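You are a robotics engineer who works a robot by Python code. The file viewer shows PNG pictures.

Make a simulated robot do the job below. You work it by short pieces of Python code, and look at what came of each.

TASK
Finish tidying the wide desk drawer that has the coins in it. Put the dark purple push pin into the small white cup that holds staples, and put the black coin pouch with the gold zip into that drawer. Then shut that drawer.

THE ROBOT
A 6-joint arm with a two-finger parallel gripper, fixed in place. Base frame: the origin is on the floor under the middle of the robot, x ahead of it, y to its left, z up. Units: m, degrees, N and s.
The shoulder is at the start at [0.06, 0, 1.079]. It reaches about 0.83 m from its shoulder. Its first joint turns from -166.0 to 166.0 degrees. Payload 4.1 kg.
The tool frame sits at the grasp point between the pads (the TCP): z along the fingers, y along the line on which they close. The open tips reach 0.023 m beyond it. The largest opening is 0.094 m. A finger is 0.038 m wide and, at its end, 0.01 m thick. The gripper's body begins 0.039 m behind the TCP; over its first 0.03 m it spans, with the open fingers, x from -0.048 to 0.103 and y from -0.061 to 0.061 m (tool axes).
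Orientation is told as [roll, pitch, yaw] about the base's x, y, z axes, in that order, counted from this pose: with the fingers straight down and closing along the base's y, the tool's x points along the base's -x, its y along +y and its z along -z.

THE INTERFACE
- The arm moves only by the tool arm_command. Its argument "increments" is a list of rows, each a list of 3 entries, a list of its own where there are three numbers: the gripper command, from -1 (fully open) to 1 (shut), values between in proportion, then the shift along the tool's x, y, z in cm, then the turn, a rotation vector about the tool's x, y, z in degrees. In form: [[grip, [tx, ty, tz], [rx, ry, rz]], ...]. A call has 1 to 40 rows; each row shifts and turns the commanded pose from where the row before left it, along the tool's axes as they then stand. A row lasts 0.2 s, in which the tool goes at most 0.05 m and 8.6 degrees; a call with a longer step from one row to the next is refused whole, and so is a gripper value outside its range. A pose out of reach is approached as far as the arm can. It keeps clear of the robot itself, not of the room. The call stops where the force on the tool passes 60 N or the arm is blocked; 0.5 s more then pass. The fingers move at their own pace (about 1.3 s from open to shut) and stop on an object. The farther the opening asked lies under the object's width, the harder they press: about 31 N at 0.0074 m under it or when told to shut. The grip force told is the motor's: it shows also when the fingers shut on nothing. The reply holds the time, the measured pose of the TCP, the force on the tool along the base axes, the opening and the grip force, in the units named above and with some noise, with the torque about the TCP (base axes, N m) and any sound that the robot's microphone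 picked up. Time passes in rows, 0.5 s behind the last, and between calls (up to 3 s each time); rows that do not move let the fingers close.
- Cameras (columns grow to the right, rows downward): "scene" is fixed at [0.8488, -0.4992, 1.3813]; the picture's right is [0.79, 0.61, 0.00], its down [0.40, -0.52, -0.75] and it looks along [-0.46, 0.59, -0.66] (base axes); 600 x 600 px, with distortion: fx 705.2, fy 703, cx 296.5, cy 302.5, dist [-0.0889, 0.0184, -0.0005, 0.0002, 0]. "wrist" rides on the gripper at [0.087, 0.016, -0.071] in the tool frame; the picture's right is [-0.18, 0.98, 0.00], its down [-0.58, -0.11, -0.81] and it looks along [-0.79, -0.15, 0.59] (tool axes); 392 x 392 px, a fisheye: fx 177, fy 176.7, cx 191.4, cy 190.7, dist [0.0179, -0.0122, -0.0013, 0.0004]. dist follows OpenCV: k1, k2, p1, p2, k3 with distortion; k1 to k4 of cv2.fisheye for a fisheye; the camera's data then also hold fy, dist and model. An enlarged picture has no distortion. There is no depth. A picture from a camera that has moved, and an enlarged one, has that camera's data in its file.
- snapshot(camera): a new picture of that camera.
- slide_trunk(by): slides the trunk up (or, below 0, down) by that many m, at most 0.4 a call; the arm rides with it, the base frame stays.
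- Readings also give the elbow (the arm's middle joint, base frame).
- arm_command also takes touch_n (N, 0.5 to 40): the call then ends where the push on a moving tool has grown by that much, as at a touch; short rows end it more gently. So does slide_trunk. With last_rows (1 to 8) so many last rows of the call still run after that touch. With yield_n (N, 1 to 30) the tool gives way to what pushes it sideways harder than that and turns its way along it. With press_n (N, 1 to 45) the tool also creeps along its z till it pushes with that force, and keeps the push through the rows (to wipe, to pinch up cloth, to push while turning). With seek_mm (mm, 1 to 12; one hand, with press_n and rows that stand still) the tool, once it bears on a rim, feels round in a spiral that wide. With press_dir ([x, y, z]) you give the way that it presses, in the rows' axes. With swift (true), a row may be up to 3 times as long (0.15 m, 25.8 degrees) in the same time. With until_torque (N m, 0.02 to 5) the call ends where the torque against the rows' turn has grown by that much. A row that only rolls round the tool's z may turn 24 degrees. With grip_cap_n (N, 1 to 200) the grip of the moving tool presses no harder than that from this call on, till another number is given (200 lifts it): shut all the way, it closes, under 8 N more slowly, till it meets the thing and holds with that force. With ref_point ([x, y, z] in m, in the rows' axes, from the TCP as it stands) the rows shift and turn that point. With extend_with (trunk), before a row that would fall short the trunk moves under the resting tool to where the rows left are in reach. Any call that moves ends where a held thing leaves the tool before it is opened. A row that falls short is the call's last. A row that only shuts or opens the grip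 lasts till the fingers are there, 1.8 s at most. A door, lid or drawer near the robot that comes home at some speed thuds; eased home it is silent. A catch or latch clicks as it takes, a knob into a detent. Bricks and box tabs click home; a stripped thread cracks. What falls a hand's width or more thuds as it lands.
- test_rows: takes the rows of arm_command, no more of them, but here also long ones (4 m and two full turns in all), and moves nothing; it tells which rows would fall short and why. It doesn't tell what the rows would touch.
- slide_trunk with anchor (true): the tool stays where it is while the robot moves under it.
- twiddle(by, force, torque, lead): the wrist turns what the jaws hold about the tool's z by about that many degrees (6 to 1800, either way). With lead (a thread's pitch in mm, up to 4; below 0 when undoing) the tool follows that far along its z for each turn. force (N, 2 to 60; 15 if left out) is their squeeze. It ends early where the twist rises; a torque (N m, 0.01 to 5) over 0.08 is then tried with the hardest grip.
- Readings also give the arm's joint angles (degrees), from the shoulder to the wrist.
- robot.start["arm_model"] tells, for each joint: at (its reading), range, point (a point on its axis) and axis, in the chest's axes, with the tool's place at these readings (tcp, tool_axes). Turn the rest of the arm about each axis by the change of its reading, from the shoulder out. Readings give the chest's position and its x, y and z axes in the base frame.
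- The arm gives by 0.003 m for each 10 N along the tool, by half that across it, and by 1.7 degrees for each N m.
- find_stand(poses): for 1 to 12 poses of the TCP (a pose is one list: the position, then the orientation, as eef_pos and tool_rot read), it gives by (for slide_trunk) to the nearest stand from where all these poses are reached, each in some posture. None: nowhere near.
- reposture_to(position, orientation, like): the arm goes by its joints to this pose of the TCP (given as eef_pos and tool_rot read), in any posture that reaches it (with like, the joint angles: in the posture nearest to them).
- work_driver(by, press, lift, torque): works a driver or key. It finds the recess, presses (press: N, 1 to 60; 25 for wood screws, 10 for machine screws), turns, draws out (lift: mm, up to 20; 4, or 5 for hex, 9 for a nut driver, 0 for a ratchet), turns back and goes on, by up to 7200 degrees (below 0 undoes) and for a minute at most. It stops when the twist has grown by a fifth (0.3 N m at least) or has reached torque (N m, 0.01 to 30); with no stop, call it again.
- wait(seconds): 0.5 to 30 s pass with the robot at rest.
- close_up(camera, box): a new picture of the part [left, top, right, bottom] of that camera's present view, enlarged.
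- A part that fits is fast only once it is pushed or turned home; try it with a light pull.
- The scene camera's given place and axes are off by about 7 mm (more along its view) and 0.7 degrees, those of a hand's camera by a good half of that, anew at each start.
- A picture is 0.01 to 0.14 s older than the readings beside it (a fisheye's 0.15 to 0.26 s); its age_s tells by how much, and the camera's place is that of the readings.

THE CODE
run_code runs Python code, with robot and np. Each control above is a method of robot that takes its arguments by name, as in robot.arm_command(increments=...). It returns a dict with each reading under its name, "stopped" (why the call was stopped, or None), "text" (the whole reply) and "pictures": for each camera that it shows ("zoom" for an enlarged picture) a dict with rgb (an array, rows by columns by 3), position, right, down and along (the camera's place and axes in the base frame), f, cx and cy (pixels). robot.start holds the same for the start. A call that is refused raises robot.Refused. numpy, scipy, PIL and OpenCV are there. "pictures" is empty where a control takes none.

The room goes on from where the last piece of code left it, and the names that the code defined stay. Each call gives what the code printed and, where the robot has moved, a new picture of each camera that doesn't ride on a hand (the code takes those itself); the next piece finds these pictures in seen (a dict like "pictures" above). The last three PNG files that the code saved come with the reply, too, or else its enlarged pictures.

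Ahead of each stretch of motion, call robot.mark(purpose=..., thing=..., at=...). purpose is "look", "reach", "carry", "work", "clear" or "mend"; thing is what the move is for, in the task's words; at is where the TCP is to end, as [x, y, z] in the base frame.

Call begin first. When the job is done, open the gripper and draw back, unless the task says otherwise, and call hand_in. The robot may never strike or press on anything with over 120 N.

Request:
begin()

```text
The code runs in /workdir/runs/start0.
time: 0.0
eef_pos: [0.3826, -0.1964, 1.022]
tool_rot: [0.1, 0.0, 0.1]
ft_force: [-0.2, -0.2, -1.5]
ft_torque: [-0.04, 0.02, 0.02]
width: 0.094
grasp_force: 0.0
joint angles: [31.3, 10.3, 0.0, 118.2, 0.0, 51.5, -31.3]
elbow: [0.1411, -0.0477, 1.3782]
trunk travel left (down, up): [-0.509, 0.081]
chest position: [-0.0006, -0.0003, 1.0799]
chest axes: [[1.0, -0.0002, 0.0], [0.0002, 1.0, 0.0], [0.0, 0.0, 1.0]]
at 0 s; pictures: scene
```

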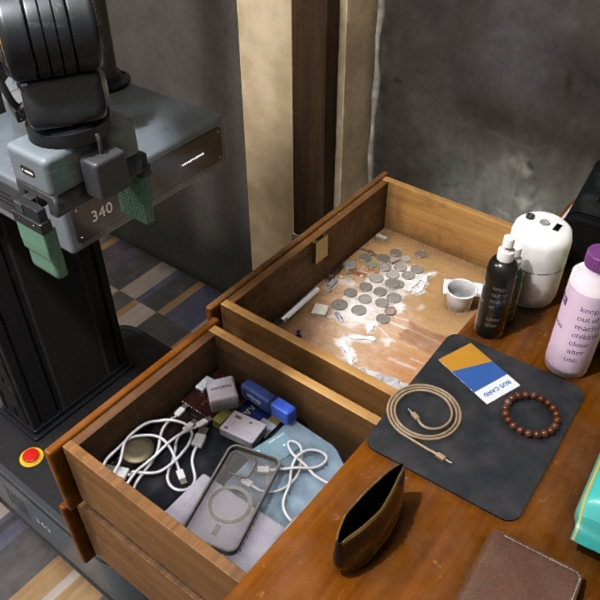

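```python
import numpy as np, cv2
from PIL import Image
print({k:v for k,v in robot.start.items() if k not in('pictures',)})
for k,p in robot.start['pictures'].items(): print(k,{a:b for a,b in p.items() if a!='rgb'})
def save(p,n,s=1):
    im=Image.fromarray(p['rgb'] if isinstance(p,dict) else p)
    if s!=1: im=im.resize((int(im.width*s),int(im.height*s)),Image.LANCZOS)
    im.save(n)
r=robot.snapshot(camera='wrist'); w0=r['pictures']['wrist']; print({a:b for a,b in w0.items() if a!='rgb'})
save(w0,'w0.png',2)
z1=robot.close_up(camera='scene',box=[260,200,500,440])['pictures']['zoom']; save(z1,'z1.png'); print({a:b for a,b in z1.items() if a!='rgb'}, z1['rgb'].shape)
z2=robot.close_up(camera='scene',box=[290,440,450,600])['pictures']['zoom']; save(z2,'z2.png')
```

```text
{'stopped': None, 'text': 'time: 0.0\neef_pos: [0.3826, -0.1964, 1.022]\ntool_rot: [0.1, 0.0, 0.1]\nft_force: [-0.2, -0.2, -1.5]\nft_torque: [-0.04, 0.02, 0.02]\nwidth: 0.094\ngrasp_force: 0.0\njoint angles: [31.3, 10.3, 0.0, 118.2, 0.0, 51.5, -31.3]\nelbow: [0.1411, -0.0477, 1.3782]\ntrunk travel left (down, up): [-0.509, 0.081]\nchest position: [-0.0006, -0.0003, 1.0799]\nchest axes: [[1.0, -0.0002, 0.0], [0.0002, 1.0, 0.0], [0.0, 0.0, 1.0]]', 'time': 0.0, 'eef_pos': [0.3826, -0.1964, 1.022], 'tool_rot': [0.1, 0.0, 0.1], 'ft_force': [-0.2, -0.2, -1.5], 'ft_torque': [-0.04, 0.02, 0.02], 'width': 0.094, 'grasp_force': 0.0, 'joint angles': [31.3, 10.3, 0.0, 118.2, 0.0, 51.5, -31.3], 'elbow': [0.1411, -0.0477, 1.3782], 'trunk travel left (down, up)': [-0.509, 0.081], 'chest position': [-0.0006, -0.0003, 1.0799], 'chest axes': [[1.0, -0.0002, 0.0], [0.0002, 1.0, 0.0], [0.0, 0.0, 1.0]], 'arm_model': {'at': [31.33, 10.31, 0.0, 118.23, 0.0, 51.46, -31.32], 'range': [[-164.0, 164.0], [-84.0, 118.0], [0.0, 0.0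], [2.0, 147.0], [-164.0, 164.0], [-115.0, 115.0], [-172.0, 172.0]], 'point': [[0.06, 0.0, -0.1608], [0.06, 0.0, 0.0001], [0.0743, -0.0087, 0.0922], [0.1382, -0.0476, 0.3007], [0.2295, -0.1032, 0.2619], [0.3825, -0.1963, 0.1192], [0.3825, -0.1963, 0.0492]], 'axis': [[0.0, 0.0, -1.0], [0.52, 0.8542, 0.0], [0.0, 0.0, 0.0], [0.52, 0.8542, 0.0], [0.6681, -0.4067, -0.6231], [0.5199, 0.8542, 0.0], [-0.0001, 0.0, -1.0]], 'slides': [False, False, False, False, False, False, False], 'tcp': [0.3825, -0.1963, -0.0578], 'tool_axes': [[-1.0, 0.0001, 0.0001], [0.0001, 1.0, 0.0], [-0.0001, 0.0, -1.0]]}}
scene {'position': array([ 0.8488, -0.4992,  1.3813]), 'right': array([0.792 , 0.6105, 0.    ]), 'down': array([ 0.4045, -0.5247, -0.749 ]), 'along': array([-0.4573,  0.5932, -0.6626]), 'f': 705.2, 'cx': 296.5, 'cy': 302.5, 'fy': 703.0, 'dist': array([-0.0889,  0.0184, -0.0005,  0.0002,  0.    ]), 'model': 'radial', 'age_s': 0.024}
wrist {'position': array([ 0.296 , -0.1811,  1.0924]), 'right': array([1.850e-01, 9.827e-01, 5.000e-04]), 'down': array([ 0.5823, -0.11  ,  0.8055]), 'along': array([ 0.7916, -0.1487, -0.5927]), 'f': 177.0, 'cx': 191.4, 'cy': 190.7, 'fy': 176.7, 'dist': array([ 0.0179, -0.0122, -0.0013,  0.0004]), 'model': 'fisheye', 'age_s': 0.192}
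{'position': array([ 0.296 , -0.1811,  1.0924]), 'right': array([1.850e-01, 9.827e-01, 5.000e-04]), 'down': array([ 0.5823, -0.11  ,  0.8055]), 'along': array([ 0.7916, -0.1487, -0.5927]), 'f': 177.0, 'cx': 191.4, 'cy': 190.7, 'fy': 176.7, 'dist': array([ 0.0179, -0.0122, -0.0013,  0.0004]), 'model': 'fisheye', 'age_s': 0.192}
{'position': array([ 0.8488, -0.4992,  1.3813]), 'right': array([0.792 , 0.6105, 0.    ]), 'down': array([ 0.4045, -0.5247, -0.749 ]), 'along': array([-0.4573,  0.5932, -0.6626]), 'f': 1739.8, 'cx': 91.3, 'cy': 255.8, 'age_s': 0.024} (600, 600, 3)
at 0 s; pictures: w0.png, z1.png, z2.png
```

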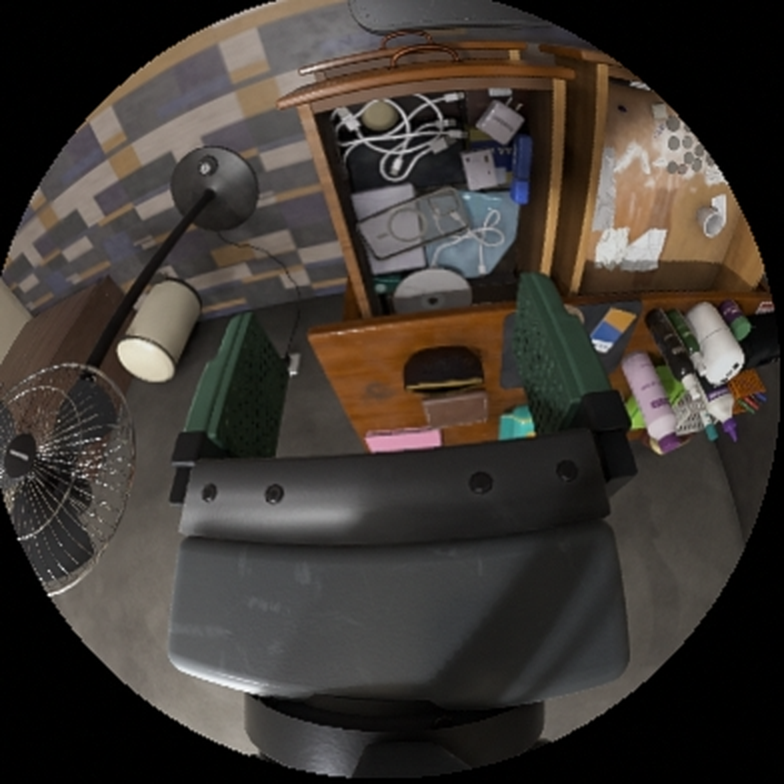

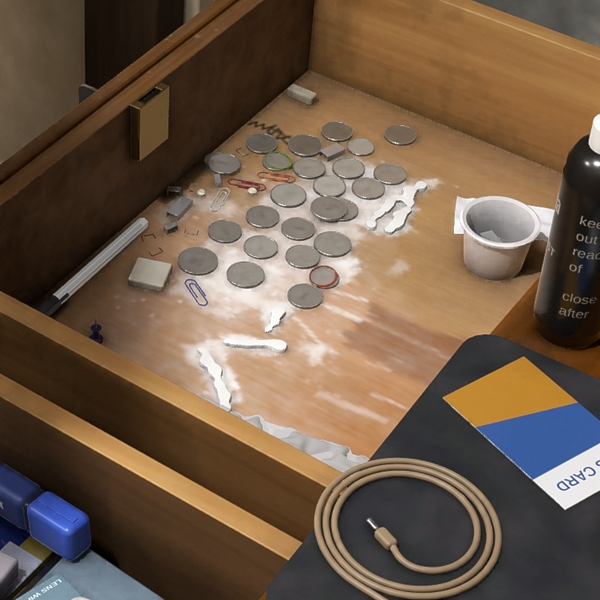

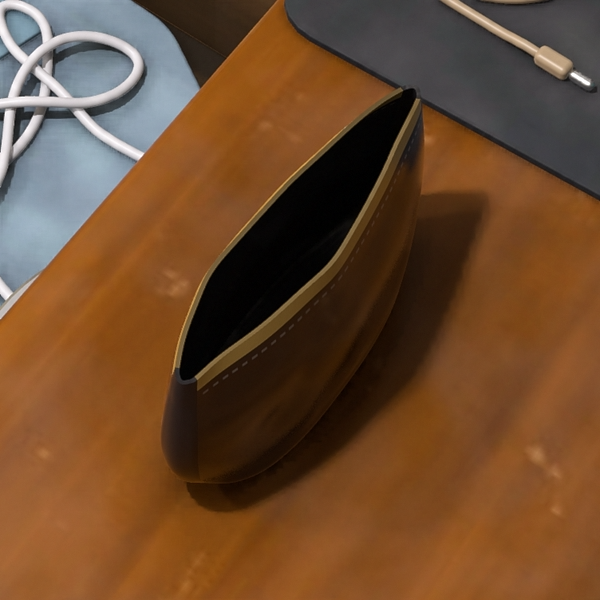

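```python
def zoom(cam,box,n=None):
    z=robot.close_up(camera=cam,box=box)['pictures']['zoom']
    if n: save(z,n)
    return z
zp=zoom('scene',[273,308,323,358],'zp.png')
wp=zoom('wrist',[270,15,392,137],'wp.png')
wq=zoom('wrist',[180,150,260,230],'wq.png')
for z in (zp,wp,wq): print({a:b for a,b in z.items() if a!='rgb'}, z['rgb'].shape)
```

```text
{'position': array([ 0.8488, -0.4992,  1.3813]), 'right': array([0.792 , 0.6105, 0.    ]), 'down': array([ 0.4045, -0.5247, -0.749 ]), 'along': array([-0.4573,  0.5932, -0.6626]), 'f': 8439.4, 'cx': 281.8, 'cy': -66.4, 'age_s': 0.024} (600, 600, 3)
{'position': array([ 0.296 , -0.1811,  1.0924]), 'right': array([1.850e-01, 9.827e-01, 5.000e-04]), 'down': array([ 0.5823, -0.11  ,  0.8055]), 'along': array([ 0.7916, -0.1487, -0.5927]), 'f': 216.6, 'cx': -72.8, 'cy': 464.4, 'age_s': 0.192} (392, 392, 3)
{'position': array([ 0.296 , -0.1811,  1.0924]), 'right': array([1.850e-01, 9.827e-01, 5.000e-04]), 'down': array([ 0.5823, -0.11  ,  0.8055]), 'along': array([ 0.7916, -0.1487, -0.5927]), 'f': 809.1, 'cx': 54.6, 'cy': 199.4, 'age_s': 0.192} (392, 392, 3)
at 0 s; pictures: zp.png, wp.png, wq.png
```

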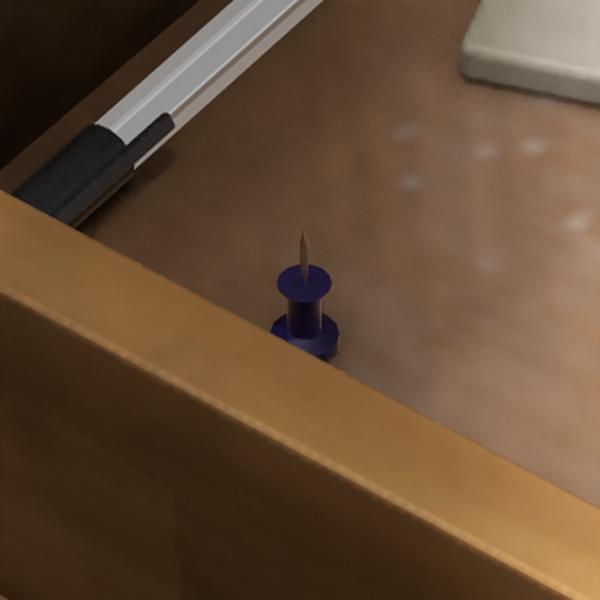

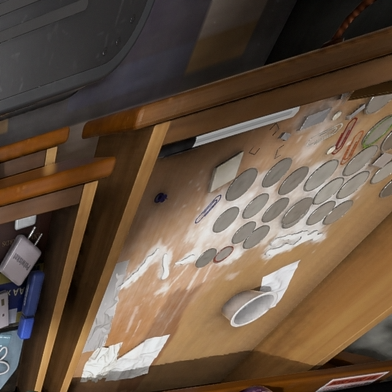

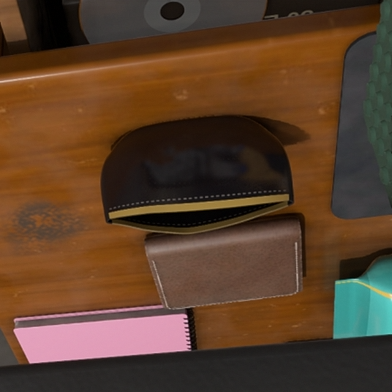

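```python
s0=robot.start['pictures']['scene']
def ray(p,u,v):
    f=p['f']; fy=p.get('fy',f)
    K=np.array([[f,0,p['cx']],[0,fy,p['cy']],[0,0,1.]])
    pt=np.array([[[u,v]]],float)
    if p.get('model')=='fisheye':
        x,y=(u-p['cx'])/f,(v-p['cy'])/fy; td=np.hypot(x,y); t=td; k=p['dist']
        for _ in range(30): t=td/(1+k[0]*t**2+k[1]*t**4+k[2]*t**6+k[3]*t**8)
        d=np.array([np.sin(t)*x/td,np.sin(t)*y/td,np.cos(t)])
    elif 'dist' in p:
        x,y=cv2.undistortPoints(pt,K,np.array(p['dist']))[0,0]; d=np.array([x,y,1])
    else: d=np.array([(u-p['cx'])/f,(v-p['cy'])/fy,1])
    d=d[0]*p['right']+d[1]*p['down']+d[2]*p['along']
    return np.array(p['position']),d/np.linalg.norm(d)
def proj(p,X):
    X=np.array(X,float)-p['position']; c=np.array([X@p['right'],X@p['down'],X@p['along']])
    f=p['f']; fy=p.get('fy',f)
    if p.get('model')=='fisheye':
        r=np.hypot(c[0],c[1]); t=np.arctan2(r,c[2]); k=p['dist']; td=t*(1+k[0]*t**2+k[1]*t**4+k[2]*t**6+k[3]*t**8)
        return np.array([p['cx']+f*td*c[0]/r,p['cy']+fy*td*c[1]/r])
    if 'dist' in p:
        K=np.array([[f,0,p['cx']],[0,fy,p['cy']],[0,0,1.]])
        return cv2.projectPoints(c[None],np.zeros(3),np.zeros(3),K,np.array(p['dist']))[0][0,0]
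    return np.array([p['cx']+f*c[0]/c[2],p['cy']+fy*c[1]/c[2]])
def tri(*obs):
    A=np.zeros((3,3));b=np.zeros(3);R=[ray(*o) for o in obs]
    for o,d in R:
        M=np.eye(3)-np.outer(d,d);A+=M;b+=M@o
    X=np.linalg.solve(A,b)
    return X.round(4),[round(float(np.linalg.norm(np.cross(X-o,d))),4) for o,d in R]
def atz(p,u,v,z):
    o,d=ray(p,u,v); return (o+d*(z-o[2])/d[2]).round(4)
print('pin',tri((zp,305,335),(wp,160,198)))
print('red coin',tri((z1,324,276),(wp,223,254)))
print('coin',tri((z1,305,295),(wp,206,257)))
print('cup top',tri((z1,501,221),(wp,253,309)))
print('pouch L end',tri((z2,411,92),(wq,292,199)))
print('pouch R end',tri((z2,185,379),(wq,107,218)))
print('corner wide drawer side/front', tri((s0,224,302),(wp,162,124)))
print('corner narrow drawer side/front', tri((s0,213,327),(wp,91,182)))
print('corner narrow drawer side/front R', tri((s0,67,444),(w0,304/2,105/2)))
za=zoom('scene',[190,160,430,400],'za.png')
zb=zoom('scene',[425,260,495,330],'zb.png')
wa=zoom('wrist',[130,0,330,200]); save(wa,'wa.png',2)
```

```text
pin (array([0.3761, 0.1226, 0.6251]), [0.0036, 0.0036])
red coin (array([0.4578, 0.257 , 0.6257]), [0.0025, 0.0025])
coin (array([0.4573, 0.235 , 0.6246]), [0.0023, 0.0023])
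cup top (array([0.5369, 0.3378, 0.6588]), [0.002, 0.002])
pouch L end (array([ 0.6845, -0.1185,  0.8187]), [0.0019, 0.0019])
pouch R end (array([ 0.6846, -0.2237,  0.8187]), [0.001, 0.001])
corner wide drawer side/front (array([0.3107, 0.0334, 0.7212]), [0.0028, 0.0028])
corner narrow drawer side/front (array([ 0.3344, -0.0162,  0.7217]), [0.0015, 0.0015])
corner narrow drawer side/front R (array([ 0.3353, -0.2672,  0.7213]), [0.0019, 0.0019])
at 0 s; pictures: za.png, zb.png, wa.png
```

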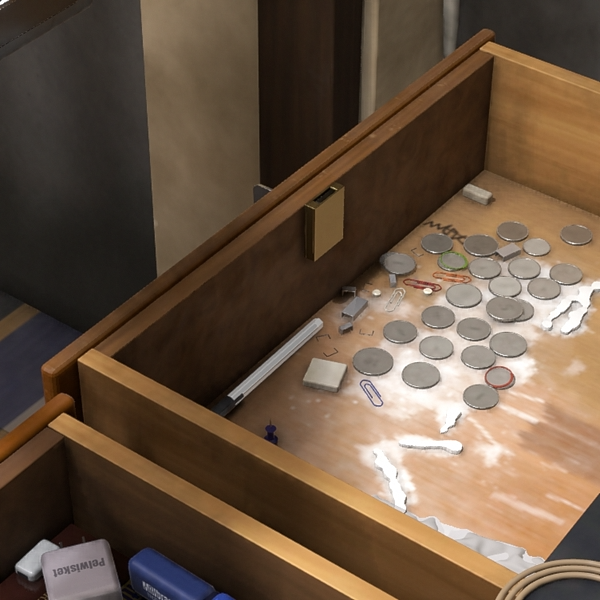

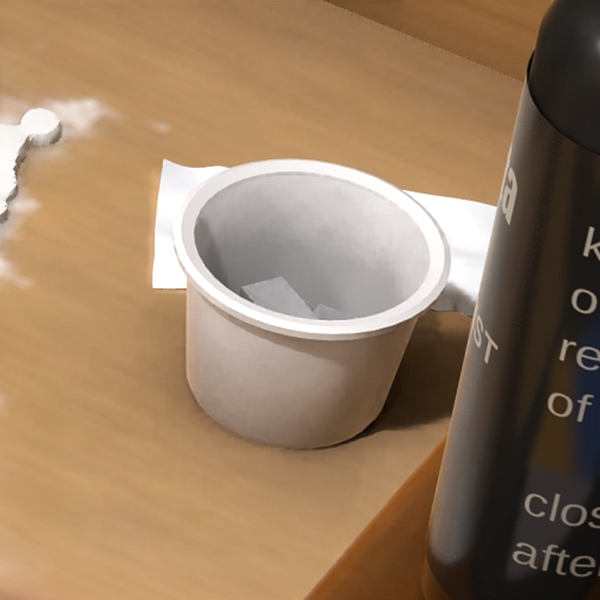

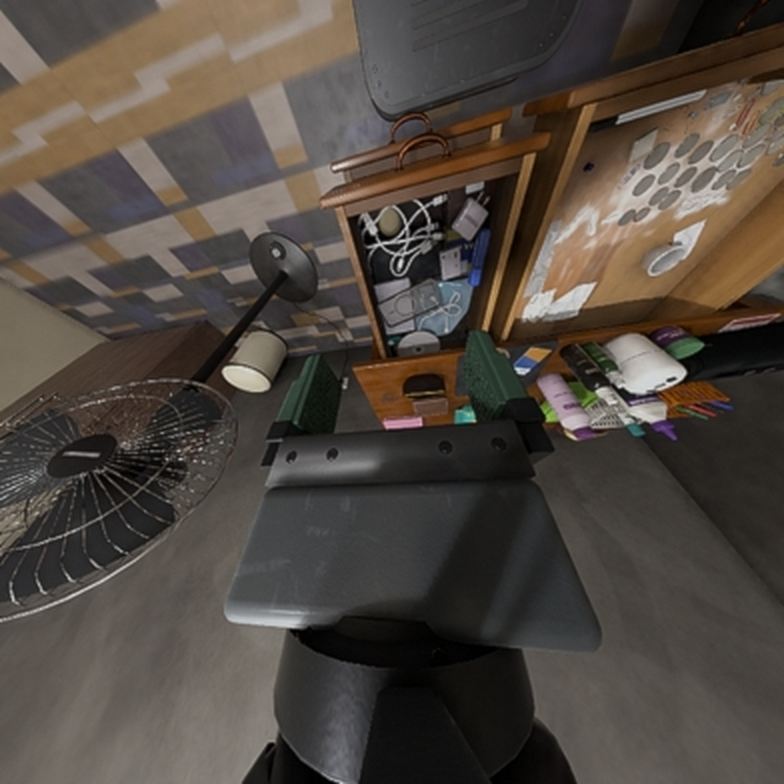

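```python
zg=zoom('scene',[0,70,220,290],'zg.png')
zc=zoom('scene',[420,170,600,350],'zc.png')
wb=zoom('wrist',[290,110,392,212]); save(wb,'wb.png',2)
for n,(u,v) in dict(innerR=(112,357),innerL=(494,53),sideRin=(93,349),sideRout=(79,360),sideLout=(490,43),sideRin2=(510,572),sideLin2=(599,96)).items():
    print(n,atz(za,u,v,0.721))
print('floor corner',atz(za,486,170,0.623))
for z in (0.745,0.75,0.755,0.76):
    print(z,atz(z2,0,318,z),atz(z2,278,0,z),atz(wq,0,62,z),atz(wq,340,16,z), atz(zb,305,598,z))
print('mat corner', tri((s0,470,343),(w0,613/2,307/2)))
print('card corner', tri((s0,439,360),(w0,600/2,323/2)))
```

```text
innerR [0.3239 0.0378 0.721 ]
innerL [0.3228 0.448  0.721 ]
sideRin [0.3107 0.0364 0.721 ]
sideRout [0.3107 0.0244 0.721 ]
sideLout [0.3134 0.4577 0.721 ]
sideRin2 [0.5893 0.0374 0.721 ]
sideLin2 [0.4094 0.4448 0.721 ]
floor corner [0.3273 0.4455 0.623 ]
0.745 [ 0.6118 -0.205   0.745 ] [ 0.6126 -0.067   0.745 ] [ 0.6199 -0.2746  0.745 ] [ 0.6209 -0.0812  0.745 ] [0.6134 0.1585 0.745 ]
0.75 [ 0.6136 -0.2073  0.75  ] [ 0.6145 -0.0704  0.75  ] [ 0.6153 -0.2732  0.75  ] [ 0.6162 -0.0826  0.75  ] [0.6152 0.1533 0.75  ]
0.755 [ 0.6155 -0.2096  0.755 ] [ 0.6163 -0.0738  0.755 ] [ 0.6106 -0.2719  0.755 ] [ 0.6115 -0.0841  0.755 ] [0.6171 0.1481 0.755 ]
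0.76 [ 0.6174 -0.2119  0.76  ] [ 0.6182 -0.0772  0.76  ] [ 0.6059 -0.2706  0.76  ] [ 0.6069 -0.0855  0.76  ] [0.6189 0.143  0.76  ]
mat corner (array([0.641 , 0.1067, 0.7589]), [0.0166, 0.0166])
card corner (array([0.632 , 0.0546, 0.7845]), [0.0012, 0.0012])
at 0 s; pictures: zg.png, zc.png, wb.png
```

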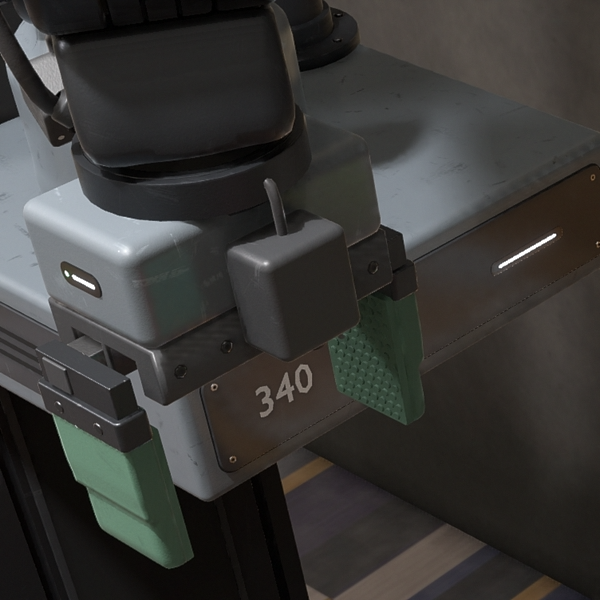

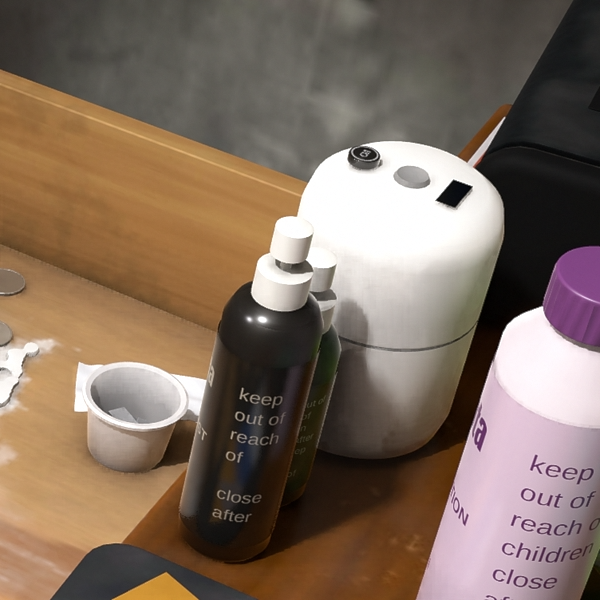

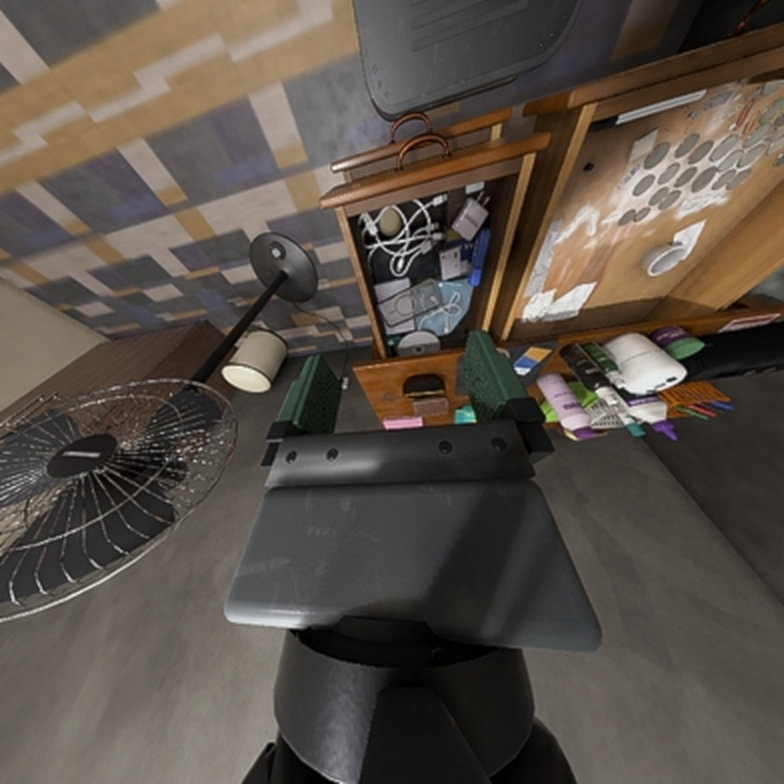

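```python
from scipy.spatial.transform import Rotation as Rot
R0=np.diag([-1.,1,-1])
def Rof(rpy): return Rot.from_euler('xyz',rpy,degrees=True).as_matrix()@R0
def rpyof(R): return Rot.from_matrix(R@R0.T).as_euler('xyz',degrees=True)
P0=np.array(robot.start['eef_pos']); RR=Rof([0,0,0])
def atplane(p,u,v,ax,val):
    o,d=ray(p,u,v); return (o+d*(val-o[ax])/d[ax])
for t in ([-.019,.047,.023],[-.019,.057,.023],[.019,.047,.023],[-.019,-.047,.023],[-.019,-.057,.023],[.019,-.057,.023]):
    print(t,proj(zg,P0+RR@t).round(), (proj(w0,P0+RR@t)*2).round())
tl=lambda X:(RR.T@(X-P0)).round(4)
print('rail bottom', tl(atplane(zg,163,403,2,P0[2]+.039)), tl(atplane(zg,392,282,2,P0[2]+.039)))
print('rail bottom wrist', tl(atplane(w0,195/2,459/2,2,P0[2]+.039)), tl(atplane(w0,592/2,429/2,2,P0[2]+.039)))
for xx in (0.03,0.035,0.04):
  print(xx,'housing wrist',[tl(atplane(w0,u/2,v/2,0,P0[0]-xx)) for u,v in ((180,540),(170,660),(612,522),(629,665))])
  print(xx,'housing scene',[tl(atplane(zg,u,v,0,P0[0]+xx)) for u,v in ((145,345),(128,275),(380,225),(372,150))])
print('box',[tl(atplane(zg,u,v,0,P0[0]+.048)) for u,v in ((283,360),(272,275),(358,320),(347,232))])
```

```text
[-0.019, 0.047, 0.023] [409. 413.] [510. 338.]
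[-0.019, 0.057, 0.023] [429. 401.] [534. 336.]
[0.019, 0.047, 0.023] [337. 377.] [518. 259.]
[-0.019, -0.047, 0.023] [198. 544.] [286. 365.]
[-0.019, -0.057, 0.023] [173. 559.] [265. 368.]
[0.019, -0.057, 0.023] [100. 515.] [223. 306.]
rail bottom [-0.0288 -0.0513 -0.039 ] [-0.0316  0.0393 -0.039 ]
rail bottom wrist [ 0.021  -0.0451 -0.039 ] [ 0.0193  0.0484 -0.039 ]
0.03 housing wrist [array([ 0.03  , -0.0362, -0.0615]), array([ 0.03  , -0.0353, -0.0865]), array([ 0.03  ,  0.0423, -0.0614]), array([ 0.03  ,  0.0421, -0.0859])]
0.03 housing scene [array([-0.03  , -0.0526, -0.0607]), array([-0.03  , -0.052 , -0.0839]), array([-0.03  ,  0.0396, -0.0594]), array([-0.03  ,  0.0414, -0.085 ])]
0.035 housing wrist [array([ 0.035 , -0.0317, -0.0623]), array([ 0.035 , -0.0308, -0.085 ]), array([ 0.035 ,  0.0399, -0.0622]), array([ 0.035 ,  0.0397, -0.0845])]
0.035 housing scene [array([-0.035 , -0.0555, -0.0642]), array([-0.035 , -0.0548, -0.087 ]), array([-0.035 ,  0.0357, -0.0628]), array([-0.035 ,  0.0375, -0.0881])]
0.04 housing wrist [array([ 0.04  , -0.0271, -0.0631]), array([ 0.04  , -0.0264, -0.0836]), array([ 0.04  ,  0.0375, -0.063 ]), array([ 0.04  ,  0.0374, -0.0832])]
0.04 housing scene [array([-0.04  , -0.0584, -0.0676]), array([-0.04  , -0.0577, -0.0902]), array([-0.04  ,  0.0318, -0.0662]), array([-0.04  ,  0.0335, -0.0913])]
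box [array([-0.048 , -0.0195, -0.0456]), array([-0.048 , -0.0169, -0.0739]), array([-0.048 ,  0.0107, -0.0448]), array([-0.048 ,  0.0126, -0.075 ])]
at 0 s; pictures: none, as the robot has not moved
```

```python
from scipy.spatial.transform import Slerp
from scipy.interpolate import BSpline
last=robot.start
def cur(): return np.array(last['eef_pos']),Rof(last['tool_rot'])
def g_of(w): return float(np.clip(1-2*w/0.094,-1,1))
def ori(yaw,lean_x=0,lean_y=0):
    # lean_x>0: the hand's body leans toward base +x ; lean_y>0: toward +y
    return Rot.from_euler('y',lean_x,degrees=True).as_matrix()@Rot.from_euler('x',-lean_y,degrees=True).as_matrix()@Rof([0,0,yaw])
def rows_from(poses,grips,p,R):
    rows=[]
    for (q,Q),g in zip(poses,grips):
        rows.append([float(g),[float(a) for a in (R.T@(q-p)*100)],[float(a) for a in Rot.from_matrix(R.T@Q).as_rotvec(degrees=True)]]); p,R=q,Q
    return rows
def plan(pts,R1,g0,g1=None,step=0.035,rstep=7,start=None,rspan=(0,1),nmin=2):
    p,R=start if start is not None else cur()
    g1=g0 if g1 is None else g1
    C=np.array([p]+[np.array(a,float) for a in pts]); k=min(2,len(C)-1); n=len(C)
    sp=BSpline(np.r_[[0]*k,np.linspace(0,1,n-k+1),[1]*k],C,k)
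    D=sp(np.linspace(0,1,600)); s=np.r_[0,np.cumsum(np.linalg.norm(np.diff(D,axis=0),axis=1))]; L=s[-1]
    sl=Slerp([0,1],Rot.from_matrix([R,R1]))
    for N in range(nmin,41):
        t=(np.arange(N)+.5)/N; v=np.minimum(1,np.minimum(t,1-t)/0.22*0.8+0.2); u=np.cumsum(v)/v.sum()
        ur=np.clip((u-rspan[0])/(rspan[1]-rspan[0]),0,1)
        poses=[(np.array([np.interp(a*L,s,D[:,i]) for i in range(3)]),sl(b).as_matrix()) for a,b in zip(u,ur)]
        rows=rows_from(poses,np.clip(g0+(g1-g0)*np.clip(u*1.3,0,1),-1,1),p,R)
        if max(np.linalg.norm(r[1]) for r in rows)<=step*100 and max(np.linalg.norm(r[2]) for r in rows)<=rstep: break
    return rows,poses
def run(rows,**kw):
    global last
    last=robot.arm_command(increments=rows,**kw); print(last['text']); return last
Rpin=ori(-90,5)
rows,poses=plan([[0.385,0.05,0.93],[0.386,0.123,0.80]],Rpin,-1,g_of(0.034))
print(len(rows),robot.test_rows(increments=rows)['text'])
for nm,p,R in (('pin',[0.377,0.123,0.648],Rpin),('cup',[0.537,0.338,0.686],ori(-90,-5)),('pouch0',[0.685,-0.171,0.80],ori(-90)),('pouch-4',[0.685,-0.171,0.80],ori(-90,-4)),('pouch-7',[0.685,-0.171,0.80],ori(-90,-7))):
    print(nm,robot.find_stand(poses=[list(p)+list(map(float,rpyof(R)))])['text'])
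    print('   ',robot.test_rows(increments=rows_from([(np.array(p),R)],[0],*cur()))['text'])
```

```text
16 every row is in reach
pin by: 0.0
    every row is in reach
cup by: -0.2
    every row is in reach
pouch0 by: None
    would fall short: row 1 (row 1: the arm is stretched; short by 0.003 m and 1.0 degrees; the last pose is in reach with the trunk moved by -0.05 m; with extend_with the robot looks for a place from which the rows are in reach)
pouch-4 by: None
    every row is in reach
pouch-7 by: None
    every row is in reach
at 0 s; pictures: scene
```

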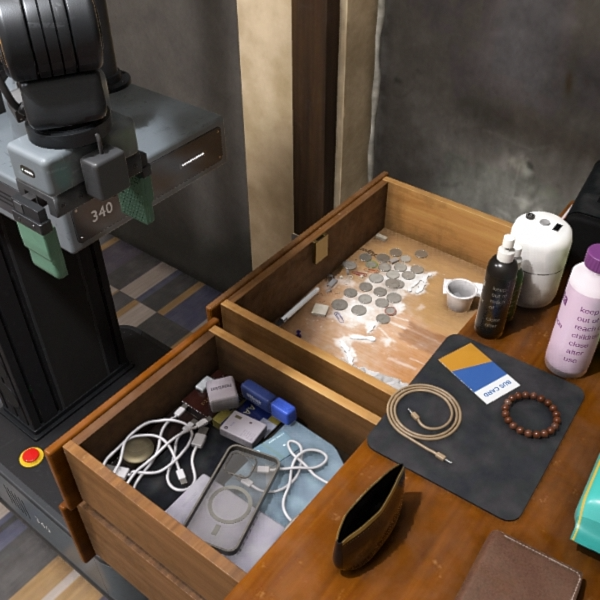

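```python
robot.mark(purpose='reach',thing='dark purple push pin',at=[0.378,0.123,0.648])
rows,poses=plan([[0.392,0.10,0.95],[0.389,0.123,0.77]],Rpin,-1,g_of(0.034))
run(rows)
w1=robot.snapshot(camera='wrist')['pictures']['wrist']; save(w1,'w1.png',2)
u,v=proj(w1,[0.376,0.1226,0.628]); print(u,v)
w1z=zoom('wrist',[int(u-30),int(v-30),int(u+30),int(v+30)]); save(w1z,'w1z.png',2)
```

```text
time: 3.7
eef_pos: [0.3903, 0.1226, 0.7684]
tool_rot: [-4.9, -0.4, -90.1]
ft_force: [-0.9, -0.3, -0.6]
ft_torque: [0.03, -0.01, -0.01]
width: 0.0339
grasp_force: 0.1
joint angles: [-19.7, 47.3, 0.0, 119.5, 4.4, 18.0, 105.5]
elbow: [0.2989, 0.0873, 1.2641]
joints allow a turn about the tool's z of: [70.0, -270.0]
trunk travel left (down, up): [-0.509, 0.081]
chest position: [-0.0006, -0.0002, 1.0799]
chest axes: [[1.0, 0.0, 0.0], [0.0, 1.0, -0.0001], [0.0, 0.0001, 1.0]]
190.84995512376554 92.98958414562779
at 4 s; pictures: scene, w1.png, w1z.png
```

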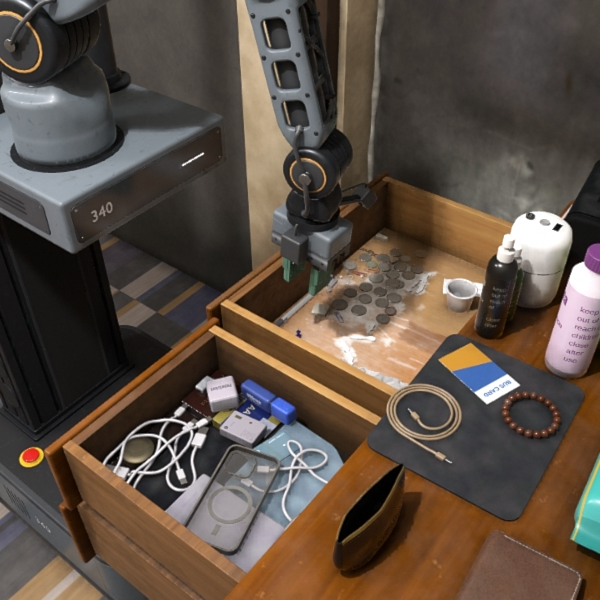

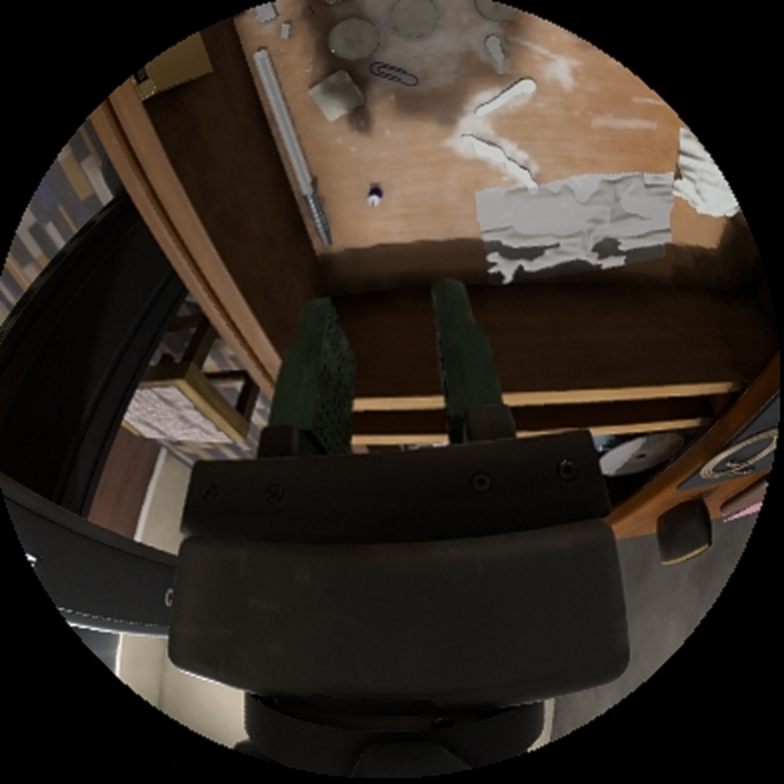

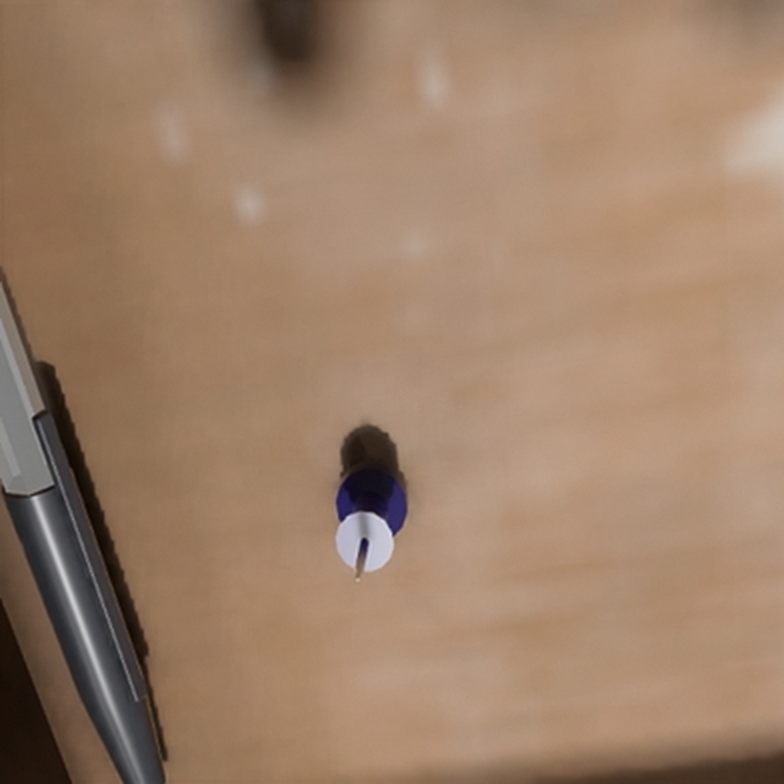

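```python
print('pin base',tri((w1z,372/2,503/2),(wp,160,198)), tri((w1z,372/2,503/2),(zp,305,335)))
print('pin top',tri((w1z,365/2,541/2),(zp,304,283)))
print('pin tip',tri((w1z,358/2,581/2),(zp,304,230)))
wf=zoom('wrist',[135,120,255,240]); save(wf,'wf.png',2)
sf=zoom('scene',[265,230,355,320],'sf.png')
p,R=cur(); w=last['width']/2
for sx in (1,-1):
  for sy in (1,-1):
    for e in (0,0.01):
        t=np.array([sx*.019,sy*(w+e),.023]); print(t.round(3),(proj(wf,p+R@t)*2).round(),proj(sf,p+R@t).round())
print('front wall top',atz(w1,135/2,85/2,0.721),atz(w1,280/2,362/2,0.721))
print('side wall top',atz(w1,355/2,398/2,0.721),atz(w1,720/2,383/2,0.721))
print('pen',atz(w1,325/2,243/2,0.627),atz(w1,262/2,52/2,0.627))
print('paper',[atz(w1,a/2,b/2,0.624) for a,b in ((477,192),(672,172),(680,130),(490,280))])
```

```text
pin base (array([0.3739, 0.1204, 0.6355]), [0.0014, 0.0014]) (array([0.3736, 0.1177, 0.6253]), [0.003, 0.003])
pin top (array([0.3735, 0.1175, 0.6347]), [0.003, 0.003])
pin tip (array([0.3736, 0.1175, 0.6442]), [0.003, 0.003])
[0.019 0.017 0.023] [510. 102.] [395. 306.]
[0.019 0.027 0.023] [609.  86.] [433. 327.]
[ 0.019 -0.017  0.023] [195. 152.] [270. 235.]
[ 0.019 -0.027  0.023] [107. 166.] [234. 215.]
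[-0.019  0.017  0.023] [532. 349.] [289. 396.]
[-0.019  0.027  0.023] [609. 340.] [327. 418.]
[-0.019 -0.017  0.023] [282. 381.] [162. 322.]
[-0.019 -0.027  0.023] [211. 389.] [125. 301.]
front wall top [0.3169 0.2284 0.721 ] [0.3144 0.0695 0.721 ]
side wall top [0.3491 0.0298 0.721 ] [0.6098 0.0275 0.721 ]
pen [0.328  0.0857 0.627 ] [0.3295 0.2241 0.627 ]
paper [array([0.4343, 0.1106, 0.624 ]), array([0.5729, 0.1341, 0.624 ]), array([0.5733, 0.1661, 0.624 ]), array([0.4428, 0.0371, 0.624 ])]
at 4 s; pictures: wf.png, sf.png
```

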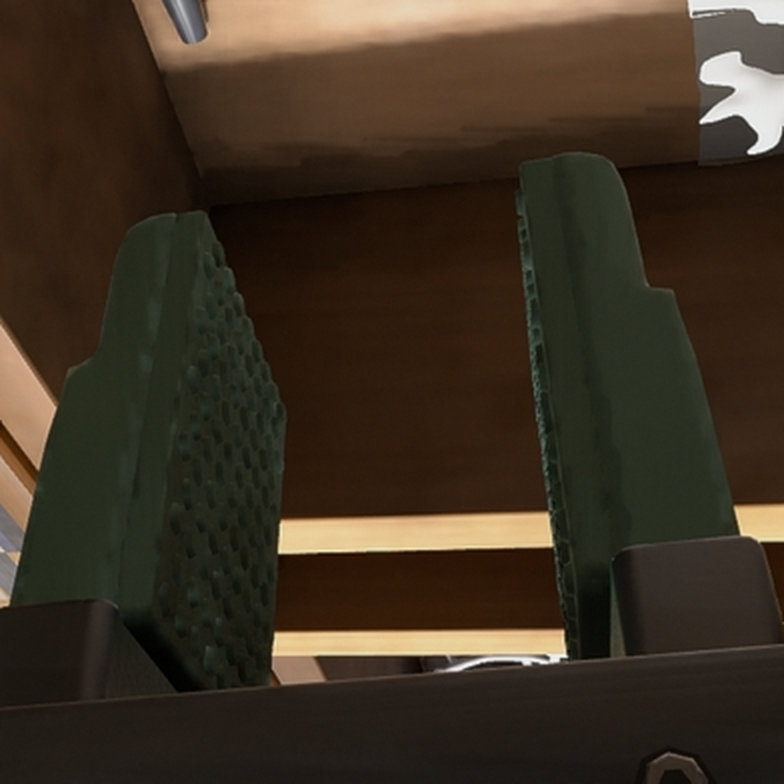

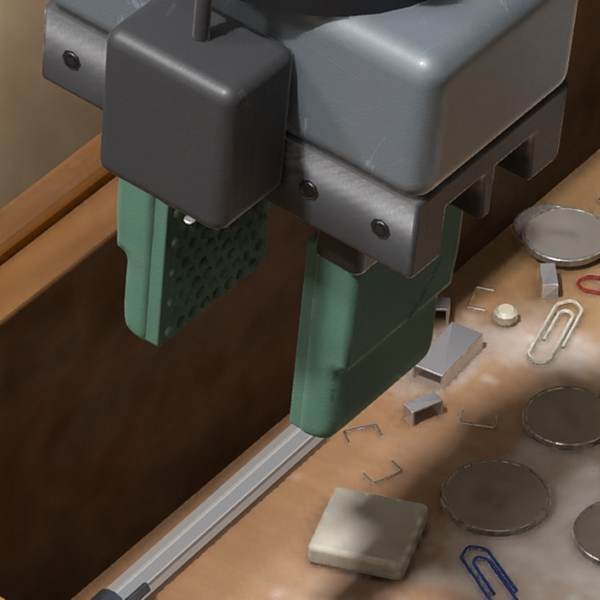

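```python
from scipy.optimize import least_squares
P1,R1=cur(); Rs=Rof(robot.start['tool_rot'])
def is_scene(p): return abs(p['position'][2]-1.3813)<1e-3
def corr(p,e):
    q=dict(p); M=np.array([p['right'],p['down'],p['along']]).T
    q['position']=p['position']+M@e[:3]; M2=M@Rot.from_rotvec(e[3:]).as_matrix()
    q['right'],q['down'],q['along']=M2.T; return q
known=[(wf,520/2,163/2,P1+R1@[.019,.017,.023]),(wf,205/2,212/2,P1+R1@[.019,-.017,.023]),(wf,287/2,412/2,P1+R1@[-.019,-.017,.023]),
 (sf,160,347,P1+R1@[-.019,-.017,.023]),(sf,291,420,P1+R1@[-.019,.017,.023]),(sf,268,257,P1+R1@[.019,-.017,.023]),
 (zg,406,425,P0+Rs@[-.019,.047,.023]),(zg,333,388,P0+Rs@[.019,.047,.023]),(zg,194,555,P0+Rs@[-.019,-.047,.023]),
 (w0,519/2,275/2,P0+Rs@[.019,.047,.023]),(w0,251/2,312/2,P0+Rs@[.019,-.047,.023])]
shared={'pinbase':[(w1z,372/2,503/2),(wp,160,198),(zp,305,335)],'pintop':[(w1z,365/2,541/2),(zp,304,283)],'pintip':[(w1z,358/2,581/2),(zp,304,230)],
 'red':[(z1,324,276),(wp,223,254)],'coin':[(z1,305,295),(wp,206,257)],'cup':[(z1,501,221),(wp,253,309)],
 'pL':[(z2,411,92),(wq,292,199)],'pR':[(z2,185,379),(wq,107,218)],
 'clip':[(z1,196,291),(wp,208,209),(w1,394/2,74/2)],'coin2':[(z1,197,260),(wp,241,184),(w1,354/2,38/2)],'coin3':[(z1,245,273),(wp,226,219),(w1,414/2,16/2)],
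 'eraser':[(z1,150,271),(wp,227,171),(w1,335/2,96/2)]}
def solve():
    names=list(shared); X0=np.concatenate([tri(*shared[n])[0] for n in names])
    def res(x):
        es,ew=x[:6],x[6:12]; r=[es[:3]/.006,es[3:]/np.radians(.6),ew[:3]/.0035,ew[3:]/np.radians(.35)]
        def one(p,u,v,X,s0_):
            o,d=ray(corr(p,es if is_scene(p) else ew),u,v); D=np.linalg.norm(X-o)
            return np.cross(X-o,d)/np.hypot(s0_,D*np.hypot(0.7/p['f'],0 if is_scene(p) else .002))
        for p,u,v,X in known: r.append(one(p,u,v,X,.0008))
        for i,n in enumerate(names):
            for p,u,v in shared[n]: r.append(one(p,u,v,x[12+3*i:15+3*i],.0006))
        return np.concatenate(r)
    S=least_squares(res,np.r_[np.zeros(12),X0],x_scale=.01)
    print('rms',np.sqrt(np.mean(S.fun**2)),'scene',S.x[:3].round(4),np.degrees(S.x[3:6]).round(2),'wrist',S.x[6:9].round(4),np.degrees(S.x[9:12]).round(2))
    pts={n:S.x[12+3*i:15+3*i] for i,n in enumerate(names)}
    for n in names: print(n,pts[n].round(4))
    return S.x[:6],S.x[6:12],pts
ES,EW,PT=solve()
C=lambda p:corr(p,ES if is_scene(p) else EW)
print('front wall top',atz(C(w1),135/2,85/2,0.719),atz(C(w1),280/2,362/2,0.719),atz(C(za),112,357,.719))
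print('front wall top',atz(C(w1),135/2,85/2,0.725),atz(C(w1),280/2,362/2,0.725),atz(C(za),112,357,.725))
tl1=lambda X:(R1.T@(X-P1)).round(4)
def attool(p,u,v,ax,val,P,R):
    o,d=ray(C(p),u,v); o=R.T@(o-P); d=R.T@d; return (o+d*(val-o[ax])/d[ax]).round(4)
print('rail',[attool(sf,u,v,2,-.039,P1,R1) for u,v in ((43,78),(410,278),(558,150))])
```

```text
rms 0.31560166379944715 scene [0.0016 0.002  0.0023] [ 0.42 -0.12  0.48] wrist [-0.0007 -0.005  -0.0029] [-0.09 -0.05  0.1 ]
pinbase [0.3716 0.123  0.6268]
pintop [0.3715 0.1229 0.636 ]
pintip [0.3716 0.1228 0.6454]
red [0.454  0.2587 0.6262]
coin [0.4534 0.2366 0.6253]
cup [0.5336 0.3404 0.658 ]
pL [ 0.6809 -0.1175  0.8172]
pR [ 0.6805 -0.2223  0.8175]
clip [0.3961 0.1966 0.6267]
coin2 [0.3797 0.2216 0.6269]
coin3 [0.412  0.2292 0.6274]
eraser [0.3636 0.1907 0.6308]
front wall top [0.3175 0.2336 0.719 ] [0.3145 0.075  0.719 ] [0.316  0.0462 0.719 ]
front wall top [0.3223 0.2326 0.725 ] [0.3195 0.0821 0.725 ] [0.3208 0.0413 0.725 ]
rail [array([-0.0271, -0.0463, -0.039 ]), array([-0.027 ,  0.0466, -0.039 ]), array([ 0.0253,  0.0461, -0.039 ])]
at 4 s; pictures: none, as the robot has not moved
```

```python
Rpin=ori(-90,3)
def tcp_for_tip(tip,R): return np.array(tip)-R@[0,0,.023]
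tgt=tcp_for_tip([0.3725,0.123,0.648],Rpin); print(tgt)
robot.mark(purpose='reach',thing='dark purple push pin',at=[0.373,0.123,0.650])
rows,poses=plan([tgt],Rpin,g_of(0.034),g_of(0.028),step=0.016)
run(rows)
w2=robot.snapshot(camera='wrist')['pictures']['wrist']; save(w2,'w2.png',2)
w2z=zoom('wrist',[150,110,240,200]); save(w2z,'w2z.png',2)
for n in ('pinbase','pintop','pintip'): print(n,proj(C(w2z),PT[n])*2)
```

```text
[0.37370373 0.123      0.67096848]
time: 5.7
eef_pos: [0.375, 0.1228, 0.6699]
tool_rot: [-3.3, 0.3, -90.1]
ft_force: [-0.1, 0.3, 0.6]
ft_torque: [0.0, 0.0, 0.02]
width: 0.0278
grasp_force: 0.1
joint angles: [-20.7, 64.2, 0.0, 113.6, 15.4, 5.4, 95.3]
elbow: [0.3385, 0.1062, 1.1831]
joints allow a turn about the tool's z of: [80.0, -270.0]
trunk travel left (down, up): [-0.509, 0.081]
chest position: [-0.0005, -0.0002, 1.0799]
chest axes: [[1.0, 0.0, -0.0001], [0.0, 1.0, -0.0001], [0.0001, 0.0001, 1.0]]
pinbase [372.02234582 354.54926941]
pintop [366.90841724 417.72319956]
pintip [362.65494654 486.57923596]
at 6 s; pictures: scene, w2.png, w2z.png
```

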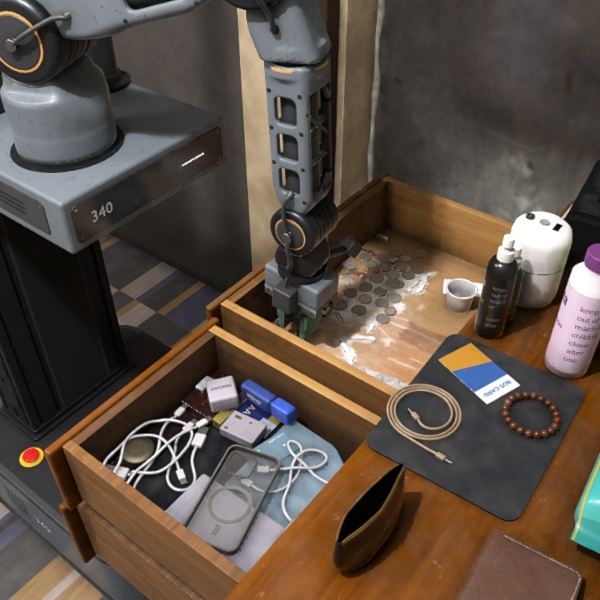

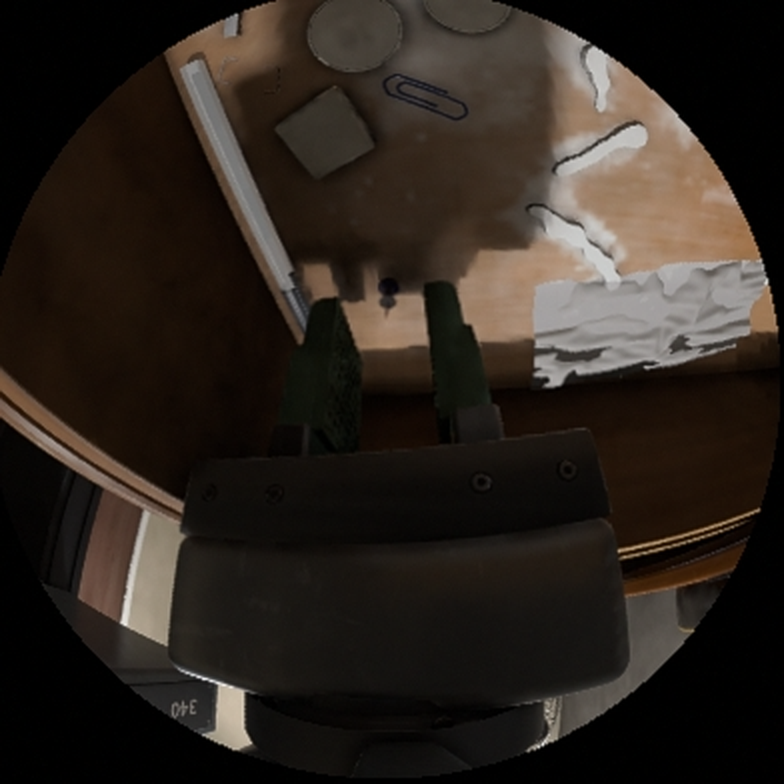

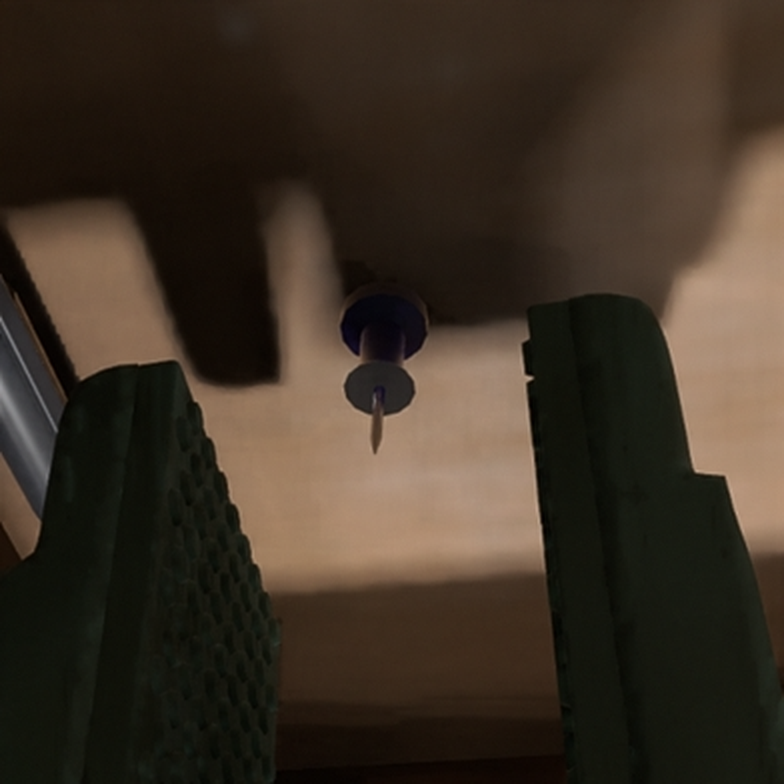

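```python
P2,R2=cur()
shared['pinbase'].append((w2z,384/2,325/2)); shared['pintop'].append((w2z,379/2,388/2)); shared['pintip'].append((w2z,375/2,453/2))
shared['clip'].append((w2,425/2,96/2)); shared['coin2'].append((w2,355/2,32/2)); shared['eraser'].append((w2,325/2,135/2))
known+= [(w2z,528/2,307/2,P2+R2@[.019,.0139,.023]),(w2z,177/2,361/2,P2+R2@[.019,-.0139,.023])]
ES,EW,PT=solve()
for n in ('pinbase','pintop','pintip','clip','coin2'):
    o=[(C(p),u,v) for p,u,v in shared[n] if p is w1z or p is w2z or p is w1 or p is w2]
    print(n,tri(*o), [ (proj(C(p),PT[n])-[u,v]).round(1) for p,u,v in shared[n]])
print(R2.T@(PT['pinbase']-P2), R2.T@(PT['pintop']-P2))
for w_,P_,R_ in((w0,P0,Rs),(w1,P1,R1),(w2,P2,R2),(w2z,P2,R2)): print(R_.T@(w_['position']-P_),R_.T@w_['along'])
```

```text
rms 0.5455578018122637 scene [-0.0007  0.002   0.0022] [0.39 0.04 0.59] wrist [-0.001  -0.004  -0.0033] [ 0.23 -0.16  0.22]
pinbase [0.3717 0.1241 0.6251]
pintop [0.3716 0.1239 0.6343]
pintip [0.3717 0.1238 0.6436]
red [0.454  0.2609 0.6236]
coin [0.4533 0.2387 0.6228]
cup [0.5342 0.3421 0.6559]
pL [ 0.6804 -0.118   0.8162]
pR [ 0.6796 -0.2229  0.8164]
clip [0.3962 0.1982 0.6247]
coin2 [0.3802 0.2228 0.6254]
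coin3 [0.4122 0.2304 0.6258]
eraser [0.3641 0.192  0.6291]
pinbase (array([0.3707, 0.1207, 0.6195]), [0.0009, 0.0009]) [array([ 2.7, -5.3]), array([-2.4,  0.9]), array([0.6, 1. ]), array([-3.6,  4.5])]
pintop (array([0.3706, 0.1206, 0.6294]), [0.0009, 0.0009]) [array([ 2.7, -5.2]), array([-0.2,  2. ]), array([-3.3,  4.5])]
pintip (array([0.3706, 0.1202, 0.6385]), [0.0009, 0.0009]) [array([ 2.8, -6. ]), array([-0.4,  2.3]), array([-3.5,  5.2])]
clip (array([0.3962, 0.1978, 0.6234]), [0.0009, 0.0009]) [array([0.1, 0. ]), array([-1.6,  1.3]), array([ 0.2, -0.9]), array([-0.5,  0.9])]
coin2 (array([0.3832, 0.2216, 0.6475]), [0.0002, 0.0002]) [array([0.3, 0.2]), array([-2.3,  2.6]), array([ 0.4, -0.2]), array([-1.1,  0.4])]
[ 0.00109714 -0.00073835  0.04496662] [ 0.00088113 -0.00130357  0.03576148]
[ 0.08657316  0.01557397 -0.07037293] [-0.79133926 -0.1511156   0.59243716]
[ 0.08564835  0.01428763 -0.07158166] [-0.79153013 -0.14800483  0.59294914]
[ 0.08740813  0.01460447 -0.07240407] [-0.79237844 -0.14606684  0.59234955]
[ 0.08740813  0.01460447 -0.07240407] [-0.79237844 -0.14606684  0.59234955]
at 6 s; pictures: none, as the robot has not moved
```

```python
tgt=tcp_for_tip([0.3712,0.1235,0.6250],R2)
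rows,poses=plan([tgt],R2,g_of(0.028),step=0.004)
run(rows,touch_n=3)
w3z=zoom('wrist',[150,120,240,210]); save(w3z,'w3z.png',2)
s3=zoom('scene',[265,290,345,370],'s3.png')
```

```text
time: 8.0
eef_pos: [0.371, 0.1241, 0.6484]
tool_rot: [-3.3, 0.3, -90.0]
ft_force: [0.3, 0.2, -0.8]
ft_torque: [0.0, 0.03, 0.0]
width: 0.0279
grasp_force: 0.1
joint angles: [-21.0, 68.0, 0.0, 111.3, 21.6, 3.9, 89.4]
elbow: [0.3408, 0.1075, 1.1638]
joints allow a turn about the tool's z of: [90.0, -270.0]
trunk travel left (down, up): [-0.509, 0.081]
chest position: [-0.0006, -0.0002, 1.0799]
chest axes: [[1.0, 0.0, 0.0], [0.0, 1.0, -0.0001], [0.0, 0.0001, 1.0]]
stopped in row 7: the force on the tool changed by as much as was asked; the commanded pose now lies on the row's line, as far along as the tool got
at 8 s; pictures: scene, w3z.png, s3.png
```

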